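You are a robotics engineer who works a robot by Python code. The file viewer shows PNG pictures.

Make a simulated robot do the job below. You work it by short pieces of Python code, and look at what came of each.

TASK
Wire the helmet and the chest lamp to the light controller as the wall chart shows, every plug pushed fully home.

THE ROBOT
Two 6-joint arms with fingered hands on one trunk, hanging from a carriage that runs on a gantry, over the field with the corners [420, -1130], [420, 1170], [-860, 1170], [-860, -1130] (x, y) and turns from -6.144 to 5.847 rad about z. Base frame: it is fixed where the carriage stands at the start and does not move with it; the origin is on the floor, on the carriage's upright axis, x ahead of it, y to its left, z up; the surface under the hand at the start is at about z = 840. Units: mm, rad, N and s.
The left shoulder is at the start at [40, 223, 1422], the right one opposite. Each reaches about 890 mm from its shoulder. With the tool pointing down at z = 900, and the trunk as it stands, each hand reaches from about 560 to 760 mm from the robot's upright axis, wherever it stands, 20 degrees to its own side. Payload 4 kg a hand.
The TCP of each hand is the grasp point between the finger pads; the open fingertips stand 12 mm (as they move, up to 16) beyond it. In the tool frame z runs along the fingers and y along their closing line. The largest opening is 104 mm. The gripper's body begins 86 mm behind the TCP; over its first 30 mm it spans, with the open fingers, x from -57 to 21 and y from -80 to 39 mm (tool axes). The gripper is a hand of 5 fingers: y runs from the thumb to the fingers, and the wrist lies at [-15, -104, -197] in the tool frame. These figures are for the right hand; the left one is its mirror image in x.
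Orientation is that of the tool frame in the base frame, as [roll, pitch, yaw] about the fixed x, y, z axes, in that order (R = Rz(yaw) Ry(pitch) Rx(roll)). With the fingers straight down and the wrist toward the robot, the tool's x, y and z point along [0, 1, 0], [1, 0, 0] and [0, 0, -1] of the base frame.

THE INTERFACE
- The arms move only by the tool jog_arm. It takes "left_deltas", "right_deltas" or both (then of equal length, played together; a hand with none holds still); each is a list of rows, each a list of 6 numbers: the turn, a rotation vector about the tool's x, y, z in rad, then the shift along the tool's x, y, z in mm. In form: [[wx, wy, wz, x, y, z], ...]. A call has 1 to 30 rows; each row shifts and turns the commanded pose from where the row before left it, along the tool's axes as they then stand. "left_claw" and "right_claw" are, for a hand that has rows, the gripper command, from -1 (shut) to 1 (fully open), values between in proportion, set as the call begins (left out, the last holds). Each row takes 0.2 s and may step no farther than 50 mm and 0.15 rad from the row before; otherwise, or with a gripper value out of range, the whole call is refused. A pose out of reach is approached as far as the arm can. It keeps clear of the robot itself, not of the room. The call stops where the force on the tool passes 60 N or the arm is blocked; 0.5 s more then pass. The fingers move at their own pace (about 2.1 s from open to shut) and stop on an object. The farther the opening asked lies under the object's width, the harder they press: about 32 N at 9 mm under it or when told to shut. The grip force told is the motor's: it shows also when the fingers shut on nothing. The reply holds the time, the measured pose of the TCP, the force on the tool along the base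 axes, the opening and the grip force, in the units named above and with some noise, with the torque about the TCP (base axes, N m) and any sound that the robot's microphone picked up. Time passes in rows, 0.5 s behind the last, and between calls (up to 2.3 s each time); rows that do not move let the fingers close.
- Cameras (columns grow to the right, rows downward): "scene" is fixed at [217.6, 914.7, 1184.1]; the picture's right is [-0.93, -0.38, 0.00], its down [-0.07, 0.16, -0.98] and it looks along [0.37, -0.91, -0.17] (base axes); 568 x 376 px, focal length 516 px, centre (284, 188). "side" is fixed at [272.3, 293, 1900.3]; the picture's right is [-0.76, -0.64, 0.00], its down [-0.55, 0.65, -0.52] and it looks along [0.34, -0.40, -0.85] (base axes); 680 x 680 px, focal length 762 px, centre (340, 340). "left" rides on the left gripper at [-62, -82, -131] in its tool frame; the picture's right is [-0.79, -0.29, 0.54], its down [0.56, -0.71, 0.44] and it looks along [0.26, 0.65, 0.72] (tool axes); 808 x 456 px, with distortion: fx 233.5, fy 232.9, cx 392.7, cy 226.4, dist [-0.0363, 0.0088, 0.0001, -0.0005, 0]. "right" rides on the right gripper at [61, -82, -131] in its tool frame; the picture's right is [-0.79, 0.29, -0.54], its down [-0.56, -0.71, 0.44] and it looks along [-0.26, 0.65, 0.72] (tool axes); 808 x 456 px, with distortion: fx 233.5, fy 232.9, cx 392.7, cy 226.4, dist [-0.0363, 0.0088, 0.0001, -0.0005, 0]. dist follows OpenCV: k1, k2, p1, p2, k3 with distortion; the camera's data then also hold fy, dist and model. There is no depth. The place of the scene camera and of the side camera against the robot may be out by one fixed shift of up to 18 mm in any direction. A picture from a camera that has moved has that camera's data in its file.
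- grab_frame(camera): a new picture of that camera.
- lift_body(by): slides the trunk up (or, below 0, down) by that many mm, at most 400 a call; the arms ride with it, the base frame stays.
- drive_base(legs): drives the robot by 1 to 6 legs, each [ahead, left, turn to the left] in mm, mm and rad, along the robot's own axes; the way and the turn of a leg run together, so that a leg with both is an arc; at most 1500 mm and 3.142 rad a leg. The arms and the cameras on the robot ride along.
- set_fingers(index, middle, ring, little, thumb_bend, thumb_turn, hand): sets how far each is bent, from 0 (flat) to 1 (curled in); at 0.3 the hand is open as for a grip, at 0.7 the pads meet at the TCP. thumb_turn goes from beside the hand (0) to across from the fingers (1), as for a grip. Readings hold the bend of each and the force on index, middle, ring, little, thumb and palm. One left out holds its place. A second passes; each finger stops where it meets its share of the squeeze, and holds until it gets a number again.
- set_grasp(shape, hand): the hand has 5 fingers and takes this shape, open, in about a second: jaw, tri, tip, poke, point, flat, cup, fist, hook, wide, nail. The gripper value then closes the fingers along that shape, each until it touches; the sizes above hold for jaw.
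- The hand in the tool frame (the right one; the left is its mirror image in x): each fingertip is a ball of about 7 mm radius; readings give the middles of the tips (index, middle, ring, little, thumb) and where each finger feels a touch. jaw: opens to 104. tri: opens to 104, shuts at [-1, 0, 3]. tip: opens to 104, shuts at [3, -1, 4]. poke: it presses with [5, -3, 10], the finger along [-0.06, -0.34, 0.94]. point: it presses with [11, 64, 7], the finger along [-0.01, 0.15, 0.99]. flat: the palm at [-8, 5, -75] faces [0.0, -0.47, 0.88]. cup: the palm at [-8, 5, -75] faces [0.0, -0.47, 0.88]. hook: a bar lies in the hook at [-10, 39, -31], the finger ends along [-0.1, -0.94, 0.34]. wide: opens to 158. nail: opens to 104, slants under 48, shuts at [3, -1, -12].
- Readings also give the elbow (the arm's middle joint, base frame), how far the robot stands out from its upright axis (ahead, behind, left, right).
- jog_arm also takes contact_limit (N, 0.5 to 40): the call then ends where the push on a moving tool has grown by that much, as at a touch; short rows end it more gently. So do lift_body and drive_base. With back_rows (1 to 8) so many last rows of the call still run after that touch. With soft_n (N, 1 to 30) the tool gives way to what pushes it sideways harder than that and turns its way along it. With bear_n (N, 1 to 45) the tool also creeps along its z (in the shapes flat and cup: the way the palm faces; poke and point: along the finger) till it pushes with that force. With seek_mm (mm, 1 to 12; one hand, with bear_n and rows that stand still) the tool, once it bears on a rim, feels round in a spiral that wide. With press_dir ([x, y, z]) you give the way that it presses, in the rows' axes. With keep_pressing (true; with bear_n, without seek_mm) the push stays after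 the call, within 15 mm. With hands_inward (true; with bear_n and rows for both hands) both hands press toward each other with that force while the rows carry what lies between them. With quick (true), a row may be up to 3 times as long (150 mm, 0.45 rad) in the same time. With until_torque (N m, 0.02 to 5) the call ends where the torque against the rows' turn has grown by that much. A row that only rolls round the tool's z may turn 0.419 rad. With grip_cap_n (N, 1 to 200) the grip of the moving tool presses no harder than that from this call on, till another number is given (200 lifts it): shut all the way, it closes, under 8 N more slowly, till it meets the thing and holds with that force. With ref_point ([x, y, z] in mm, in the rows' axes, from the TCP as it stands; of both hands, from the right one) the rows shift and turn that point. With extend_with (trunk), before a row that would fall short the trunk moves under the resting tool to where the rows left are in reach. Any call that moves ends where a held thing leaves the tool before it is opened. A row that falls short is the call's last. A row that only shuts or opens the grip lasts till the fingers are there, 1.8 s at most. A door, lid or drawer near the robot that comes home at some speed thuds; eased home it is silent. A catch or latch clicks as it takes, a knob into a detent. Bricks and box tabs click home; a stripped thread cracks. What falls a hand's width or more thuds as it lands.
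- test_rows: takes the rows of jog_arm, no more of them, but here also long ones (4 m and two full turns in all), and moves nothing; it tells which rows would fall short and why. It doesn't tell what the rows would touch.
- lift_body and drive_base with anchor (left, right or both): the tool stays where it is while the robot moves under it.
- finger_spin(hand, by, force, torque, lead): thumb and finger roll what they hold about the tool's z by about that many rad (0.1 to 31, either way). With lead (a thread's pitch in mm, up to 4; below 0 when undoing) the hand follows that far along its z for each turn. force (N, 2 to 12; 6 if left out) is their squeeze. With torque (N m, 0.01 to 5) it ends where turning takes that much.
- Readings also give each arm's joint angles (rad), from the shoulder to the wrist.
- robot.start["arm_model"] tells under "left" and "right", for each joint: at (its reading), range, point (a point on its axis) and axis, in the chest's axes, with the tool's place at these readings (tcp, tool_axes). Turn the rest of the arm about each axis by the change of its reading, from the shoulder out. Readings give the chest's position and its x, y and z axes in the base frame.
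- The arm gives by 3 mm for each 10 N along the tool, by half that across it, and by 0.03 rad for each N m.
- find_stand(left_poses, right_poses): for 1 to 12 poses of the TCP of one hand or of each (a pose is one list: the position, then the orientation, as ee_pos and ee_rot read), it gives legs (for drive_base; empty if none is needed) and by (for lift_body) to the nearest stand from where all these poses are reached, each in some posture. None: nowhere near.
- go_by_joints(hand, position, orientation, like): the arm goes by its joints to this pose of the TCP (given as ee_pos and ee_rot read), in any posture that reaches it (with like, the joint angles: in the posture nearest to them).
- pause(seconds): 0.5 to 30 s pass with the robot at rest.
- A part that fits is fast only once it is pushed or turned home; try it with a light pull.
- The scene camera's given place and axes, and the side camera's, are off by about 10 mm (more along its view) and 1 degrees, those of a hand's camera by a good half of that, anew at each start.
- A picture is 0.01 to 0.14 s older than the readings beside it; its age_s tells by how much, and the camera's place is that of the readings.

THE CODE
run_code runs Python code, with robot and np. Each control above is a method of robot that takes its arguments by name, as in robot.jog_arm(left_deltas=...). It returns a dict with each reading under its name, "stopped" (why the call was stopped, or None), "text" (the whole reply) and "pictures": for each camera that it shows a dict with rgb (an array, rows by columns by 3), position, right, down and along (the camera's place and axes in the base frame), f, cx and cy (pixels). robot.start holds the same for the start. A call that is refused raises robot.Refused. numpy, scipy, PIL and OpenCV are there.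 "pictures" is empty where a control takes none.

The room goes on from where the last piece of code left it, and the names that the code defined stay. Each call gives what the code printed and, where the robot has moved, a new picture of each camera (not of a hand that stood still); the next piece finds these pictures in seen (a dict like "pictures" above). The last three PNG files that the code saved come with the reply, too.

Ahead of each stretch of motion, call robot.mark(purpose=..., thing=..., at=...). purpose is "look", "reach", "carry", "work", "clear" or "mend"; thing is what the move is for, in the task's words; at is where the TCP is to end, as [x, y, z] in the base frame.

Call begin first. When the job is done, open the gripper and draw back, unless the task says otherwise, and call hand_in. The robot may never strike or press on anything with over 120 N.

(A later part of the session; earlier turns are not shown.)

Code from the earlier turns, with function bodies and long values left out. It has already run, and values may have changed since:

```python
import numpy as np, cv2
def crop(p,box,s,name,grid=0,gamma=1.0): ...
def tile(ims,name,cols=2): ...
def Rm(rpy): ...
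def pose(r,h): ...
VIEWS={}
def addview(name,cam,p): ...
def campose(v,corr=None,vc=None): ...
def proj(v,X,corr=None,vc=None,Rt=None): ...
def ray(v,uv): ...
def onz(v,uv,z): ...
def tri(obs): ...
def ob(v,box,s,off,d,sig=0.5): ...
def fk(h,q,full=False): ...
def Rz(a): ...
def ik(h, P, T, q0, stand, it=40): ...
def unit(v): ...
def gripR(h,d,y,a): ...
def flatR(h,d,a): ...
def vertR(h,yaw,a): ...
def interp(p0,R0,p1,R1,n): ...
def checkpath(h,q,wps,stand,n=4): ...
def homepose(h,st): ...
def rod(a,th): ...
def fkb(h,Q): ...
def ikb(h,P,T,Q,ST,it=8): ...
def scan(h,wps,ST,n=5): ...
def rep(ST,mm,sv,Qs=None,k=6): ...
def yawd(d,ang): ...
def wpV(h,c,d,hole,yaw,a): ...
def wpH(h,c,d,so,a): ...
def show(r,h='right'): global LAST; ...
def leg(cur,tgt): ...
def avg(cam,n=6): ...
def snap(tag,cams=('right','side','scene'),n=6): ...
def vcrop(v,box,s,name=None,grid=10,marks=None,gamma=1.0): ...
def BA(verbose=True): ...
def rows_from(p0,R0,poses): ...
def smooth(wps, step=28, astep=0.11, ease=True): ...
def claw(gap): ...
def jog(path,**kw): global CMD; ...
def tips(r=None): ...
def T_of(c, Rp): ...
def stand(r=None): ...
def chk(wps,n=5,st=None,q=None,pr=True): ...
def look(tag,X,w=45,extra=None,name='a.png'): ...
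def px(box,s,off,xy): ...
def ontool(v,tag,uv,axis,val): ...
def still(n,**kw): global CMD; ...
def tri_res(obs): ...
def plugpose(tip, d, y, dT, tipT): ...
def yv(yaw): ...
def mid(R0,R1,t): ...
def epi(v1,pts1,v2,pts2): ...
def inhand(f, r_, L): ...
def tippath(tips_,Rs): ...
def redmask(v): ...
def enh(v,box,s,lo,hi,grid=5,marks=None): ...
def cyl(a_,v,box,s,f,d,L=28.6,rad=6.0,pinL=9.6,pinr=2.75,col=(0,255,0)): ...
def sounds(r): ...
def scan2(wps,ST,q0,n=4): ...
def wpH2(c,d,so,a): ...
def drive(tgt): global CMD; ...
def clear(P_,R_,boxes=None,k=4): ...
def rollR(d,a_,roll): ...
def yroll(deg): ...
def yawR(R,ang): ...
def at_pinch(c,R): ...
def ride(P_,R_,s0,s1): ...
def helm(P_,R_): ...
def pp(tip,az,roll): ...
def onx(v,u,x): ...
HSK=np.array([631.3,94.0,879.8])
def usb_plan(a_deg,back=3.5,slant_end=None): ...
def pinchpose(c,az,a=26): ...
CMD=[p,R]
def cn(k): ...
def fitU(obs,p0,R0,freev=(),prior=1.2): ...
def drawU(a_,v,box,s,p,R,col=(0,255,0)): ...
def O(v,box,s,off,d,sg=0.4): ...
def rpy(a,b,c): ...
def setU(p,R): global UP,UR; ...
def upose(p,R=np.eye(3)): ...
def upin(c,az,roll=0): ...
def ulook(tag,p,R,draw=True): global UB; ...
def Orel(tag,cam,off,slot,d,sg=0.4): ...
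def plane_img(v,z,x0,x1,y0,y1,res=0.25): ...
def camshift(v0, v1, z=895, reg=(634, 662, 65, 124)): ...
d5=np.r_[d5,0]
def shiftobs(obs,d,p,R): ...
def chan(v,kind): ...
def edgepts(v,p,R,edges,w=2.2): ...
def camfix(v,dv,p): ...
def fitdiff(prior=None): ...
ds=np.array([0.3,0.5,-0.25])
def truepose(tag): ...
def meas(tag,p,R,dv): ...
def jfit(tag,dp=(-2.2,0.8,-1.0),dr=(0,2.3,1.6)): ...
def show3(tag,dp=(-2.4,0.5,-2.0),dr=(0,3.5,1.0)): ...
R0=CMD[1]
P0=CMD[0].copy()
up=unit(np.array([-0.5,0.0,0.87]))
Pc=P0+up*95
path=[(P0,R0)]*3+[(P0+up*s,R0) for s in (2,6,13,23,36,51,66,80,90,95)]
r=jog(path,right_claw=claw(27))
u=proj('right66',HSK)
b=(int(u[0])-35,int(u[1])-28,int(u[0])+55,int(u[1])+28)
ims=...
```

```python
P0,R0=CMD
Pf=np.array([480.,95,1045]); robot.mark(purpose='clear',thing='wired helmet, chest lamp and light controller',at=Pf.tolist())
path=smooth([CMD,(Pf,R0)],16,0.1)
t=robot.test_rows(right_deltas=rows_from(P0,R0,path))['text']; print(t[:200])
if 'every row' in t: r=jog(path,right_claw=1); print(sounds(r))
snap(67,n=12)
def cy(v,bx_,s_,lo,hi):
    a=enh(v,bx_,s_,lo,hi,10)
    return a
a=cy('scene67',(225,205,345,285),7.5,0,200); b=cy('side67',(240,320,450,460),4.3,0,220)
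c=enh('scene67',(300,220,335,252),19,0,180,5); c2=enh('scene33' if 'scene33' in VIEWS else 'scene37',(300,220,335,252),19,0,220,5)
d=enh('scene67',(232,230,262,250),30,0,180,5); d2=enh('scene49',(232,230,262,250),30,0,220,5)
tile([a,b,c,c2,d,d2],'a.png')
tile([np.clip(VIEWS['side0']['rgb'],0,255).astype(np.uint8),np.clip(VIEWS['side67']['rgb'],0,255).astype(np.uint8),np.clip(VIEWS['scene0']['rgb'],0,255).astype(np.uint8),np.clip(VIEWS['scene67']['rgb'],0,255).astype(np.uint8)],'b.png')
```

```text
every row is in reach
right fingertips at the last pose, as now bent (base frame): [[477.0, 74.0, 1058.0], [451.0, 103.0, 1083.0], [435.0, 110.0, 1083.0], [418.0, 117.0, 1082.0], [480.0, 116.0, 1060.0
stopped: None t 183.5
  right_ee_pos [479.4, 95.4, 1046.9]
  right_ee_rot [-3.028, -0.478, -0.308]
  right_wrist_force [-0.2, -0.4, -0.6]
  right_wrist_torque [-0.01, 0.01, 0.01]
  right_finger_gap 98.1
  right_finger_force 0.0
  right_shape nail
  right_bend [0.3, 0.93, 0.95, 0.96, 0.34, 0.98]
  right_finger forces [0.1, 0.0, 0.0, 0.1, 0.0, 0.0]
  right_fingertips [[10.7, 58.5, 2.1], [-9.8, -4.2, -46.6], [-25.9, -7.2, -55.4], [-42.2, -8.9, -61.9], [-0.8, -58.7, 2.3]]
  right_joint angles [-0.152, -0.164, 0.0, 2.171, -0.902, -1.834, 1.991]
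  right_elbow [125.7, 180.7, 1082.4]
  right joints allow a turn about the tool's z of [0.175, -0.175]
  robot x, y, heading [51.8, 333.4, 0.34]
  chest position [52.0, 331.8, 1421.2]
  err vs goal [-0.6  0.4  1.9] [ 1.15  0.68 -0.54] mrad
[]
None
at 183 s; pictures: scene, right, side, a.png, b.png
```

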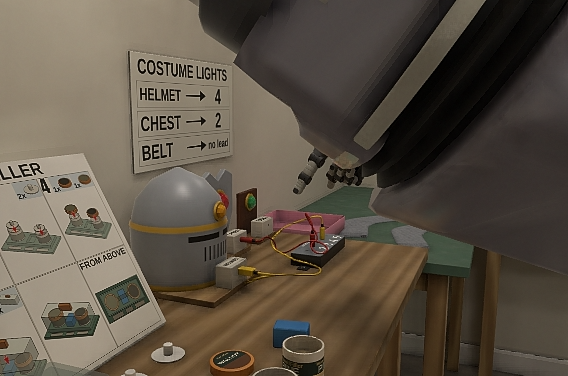

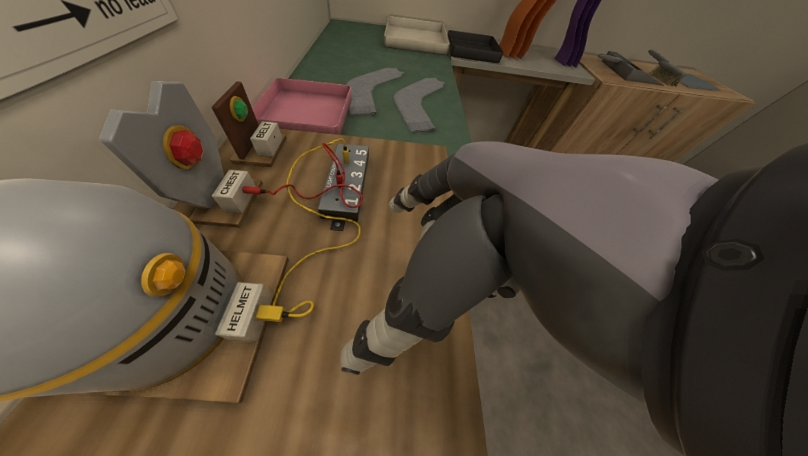

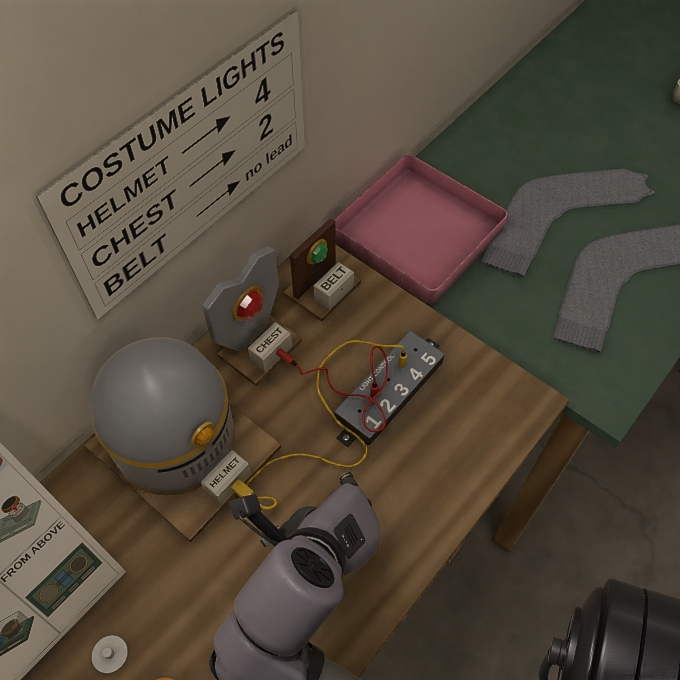

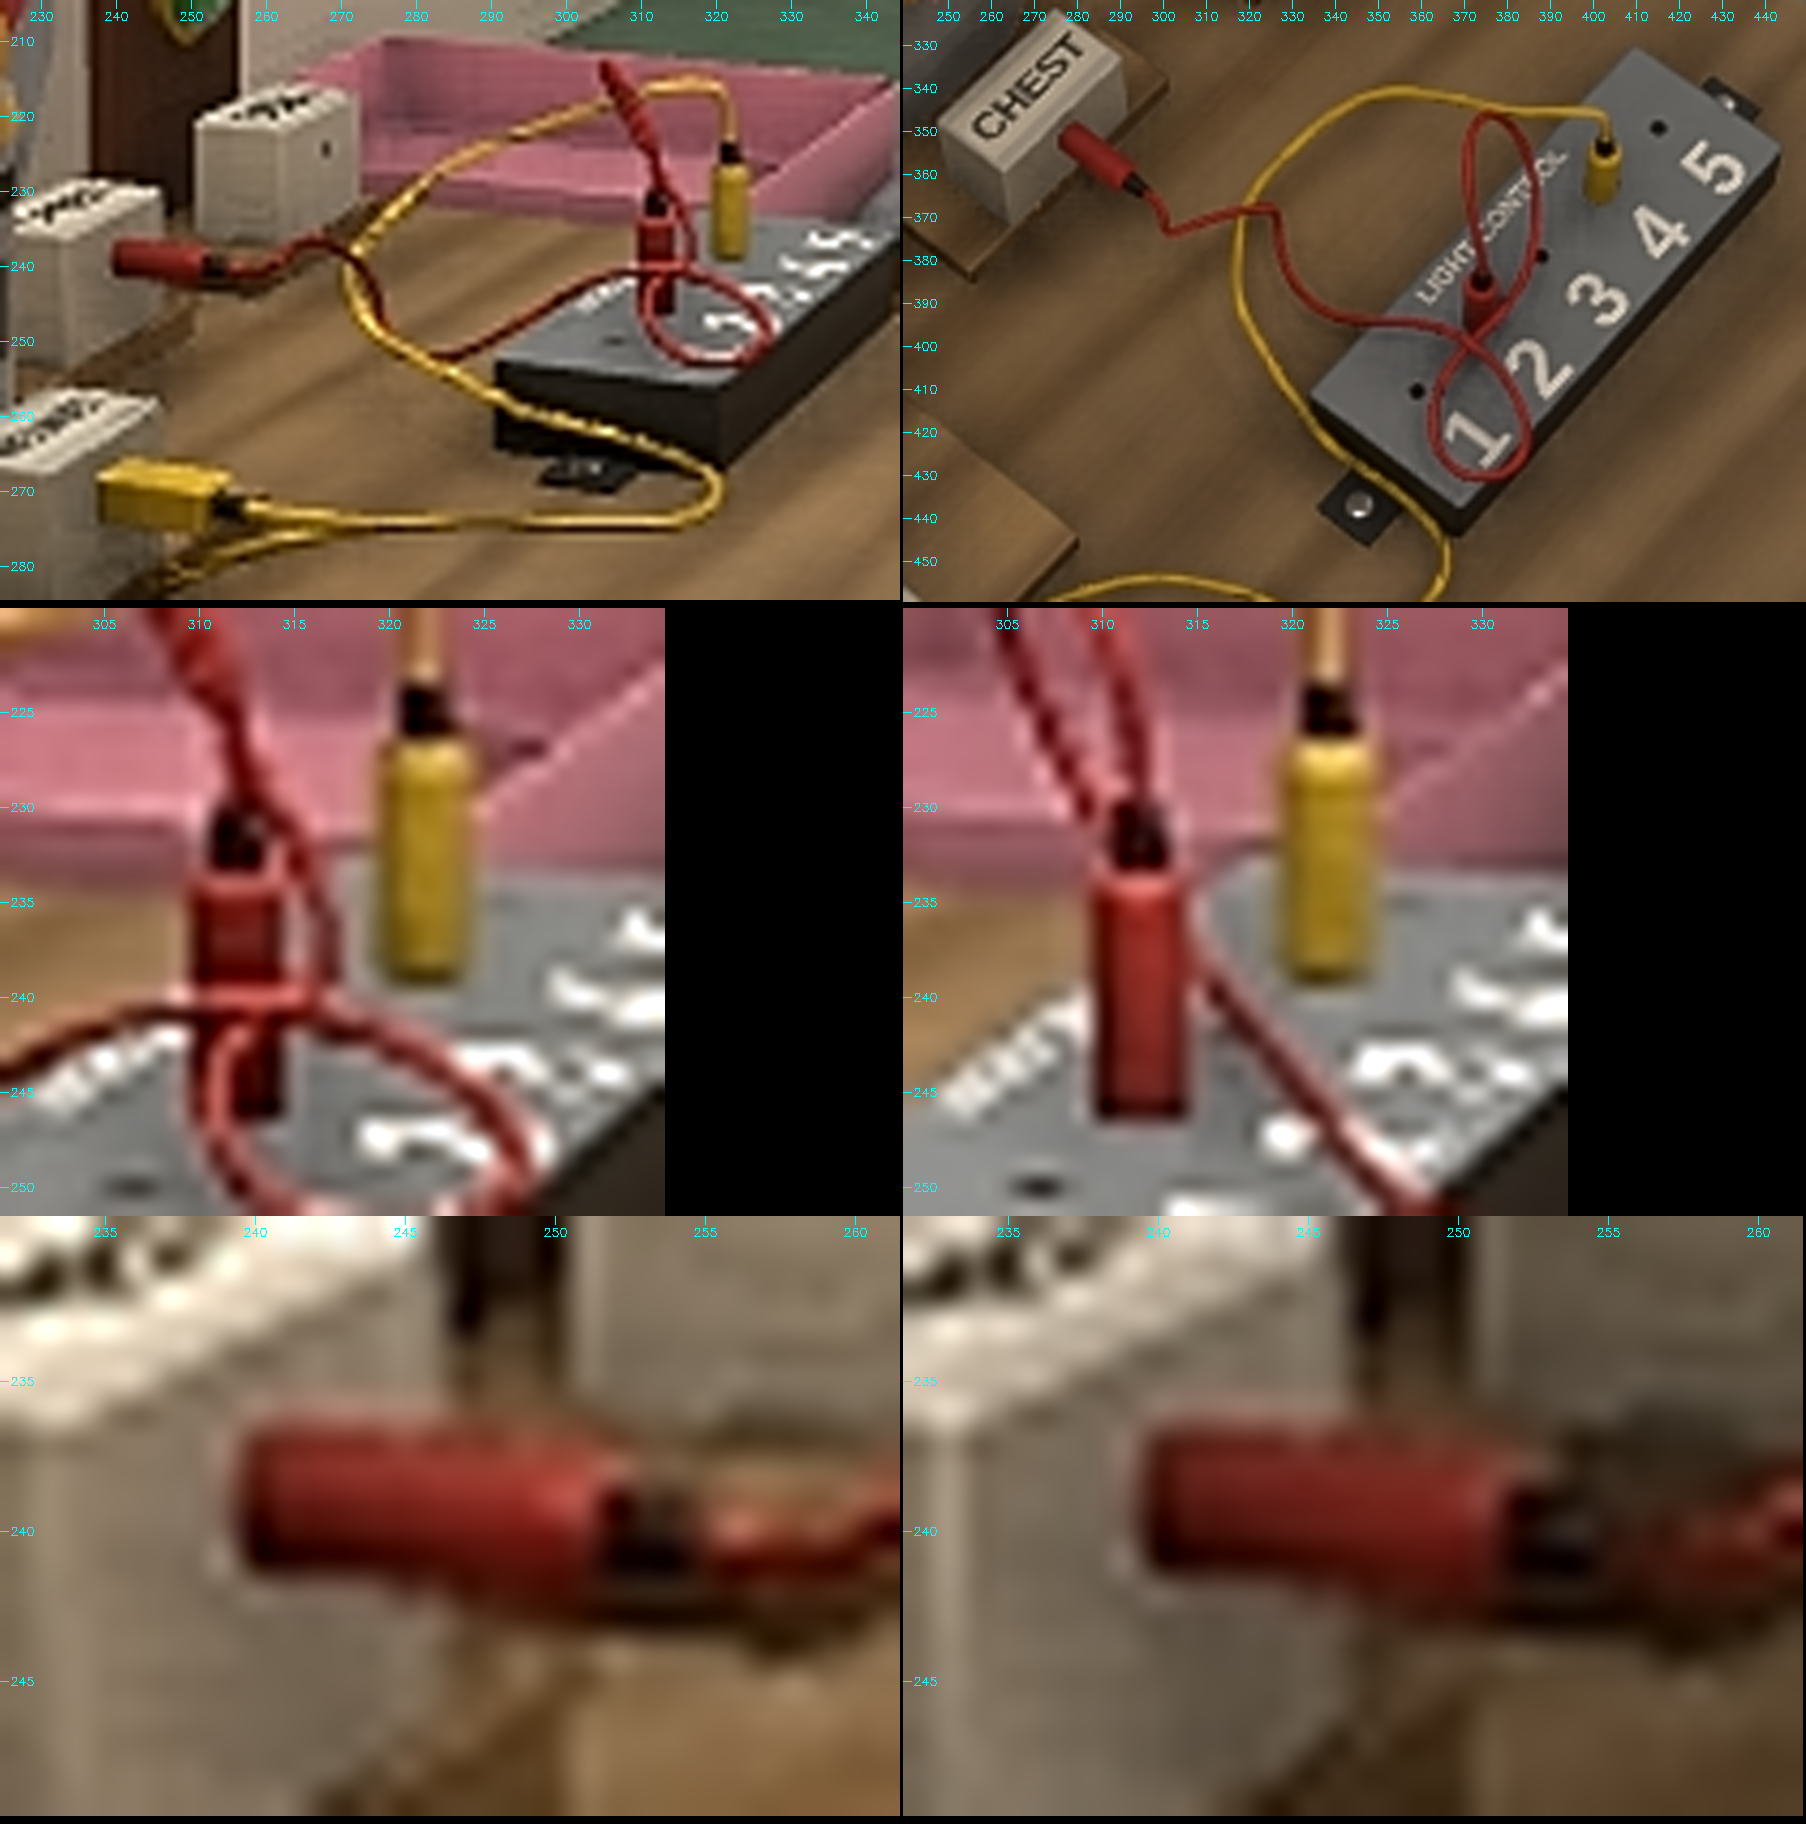

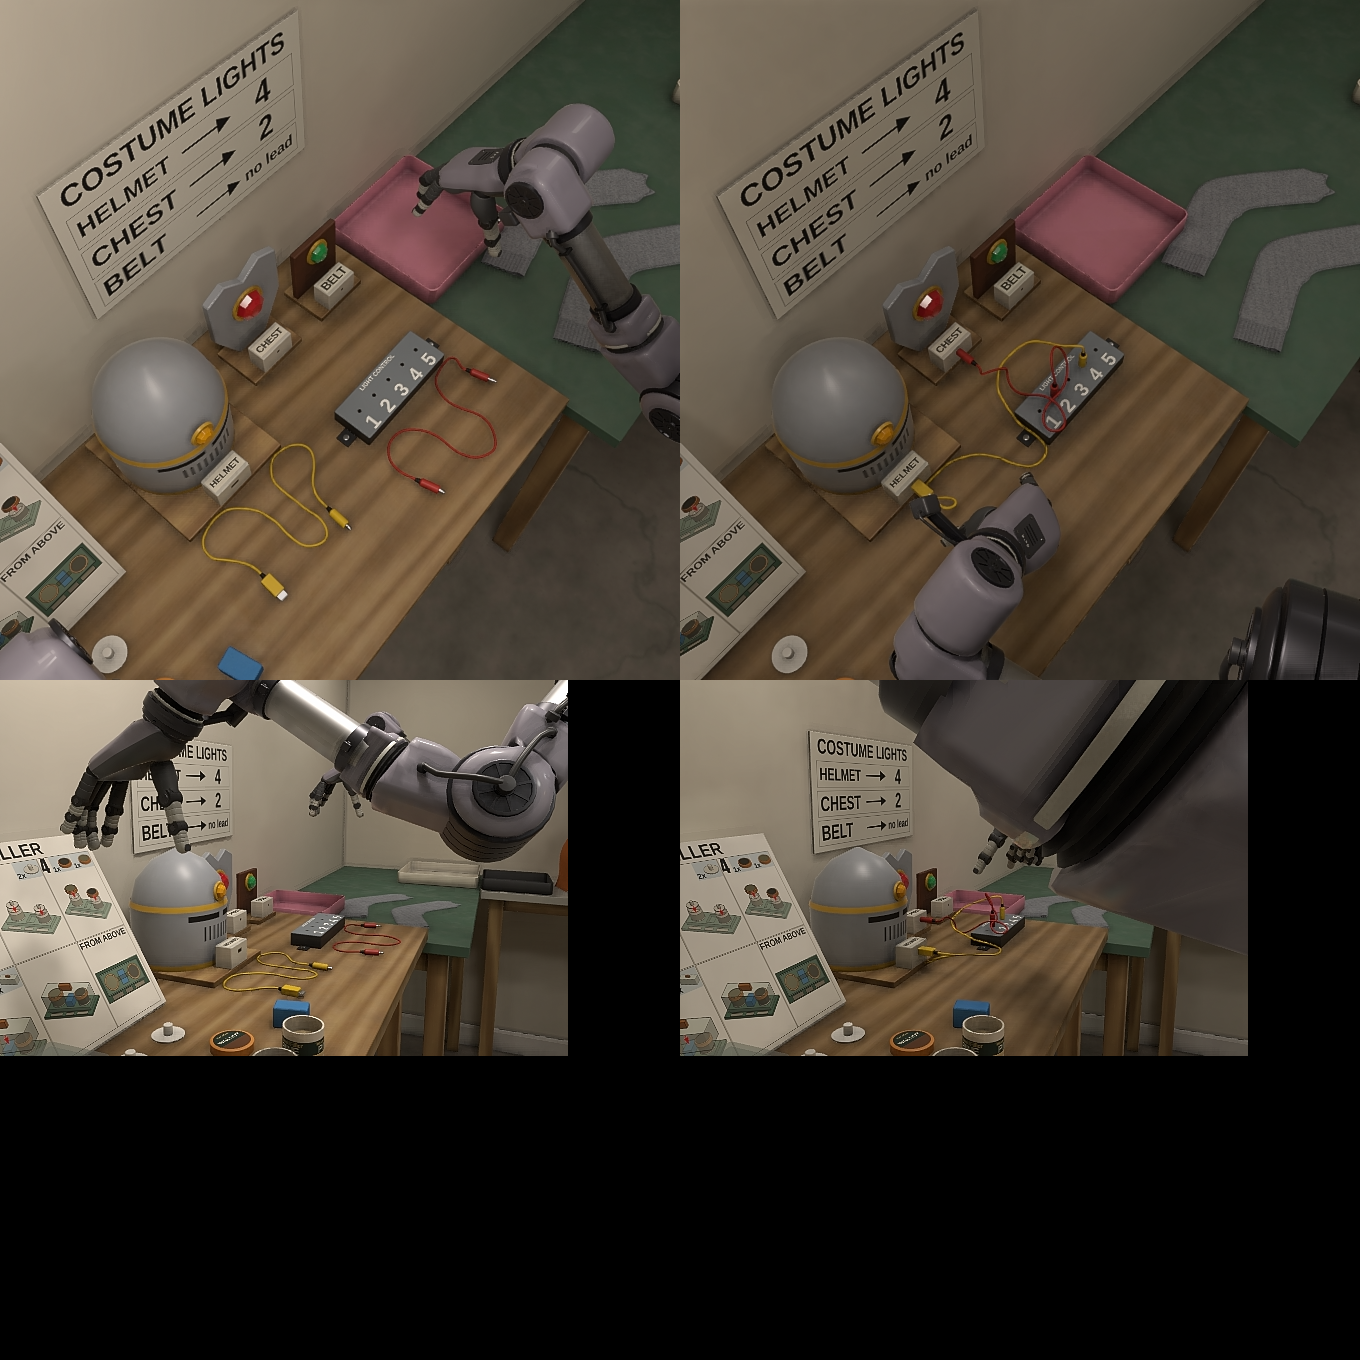

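Request:
hand_in()

```text
Handed in.
```

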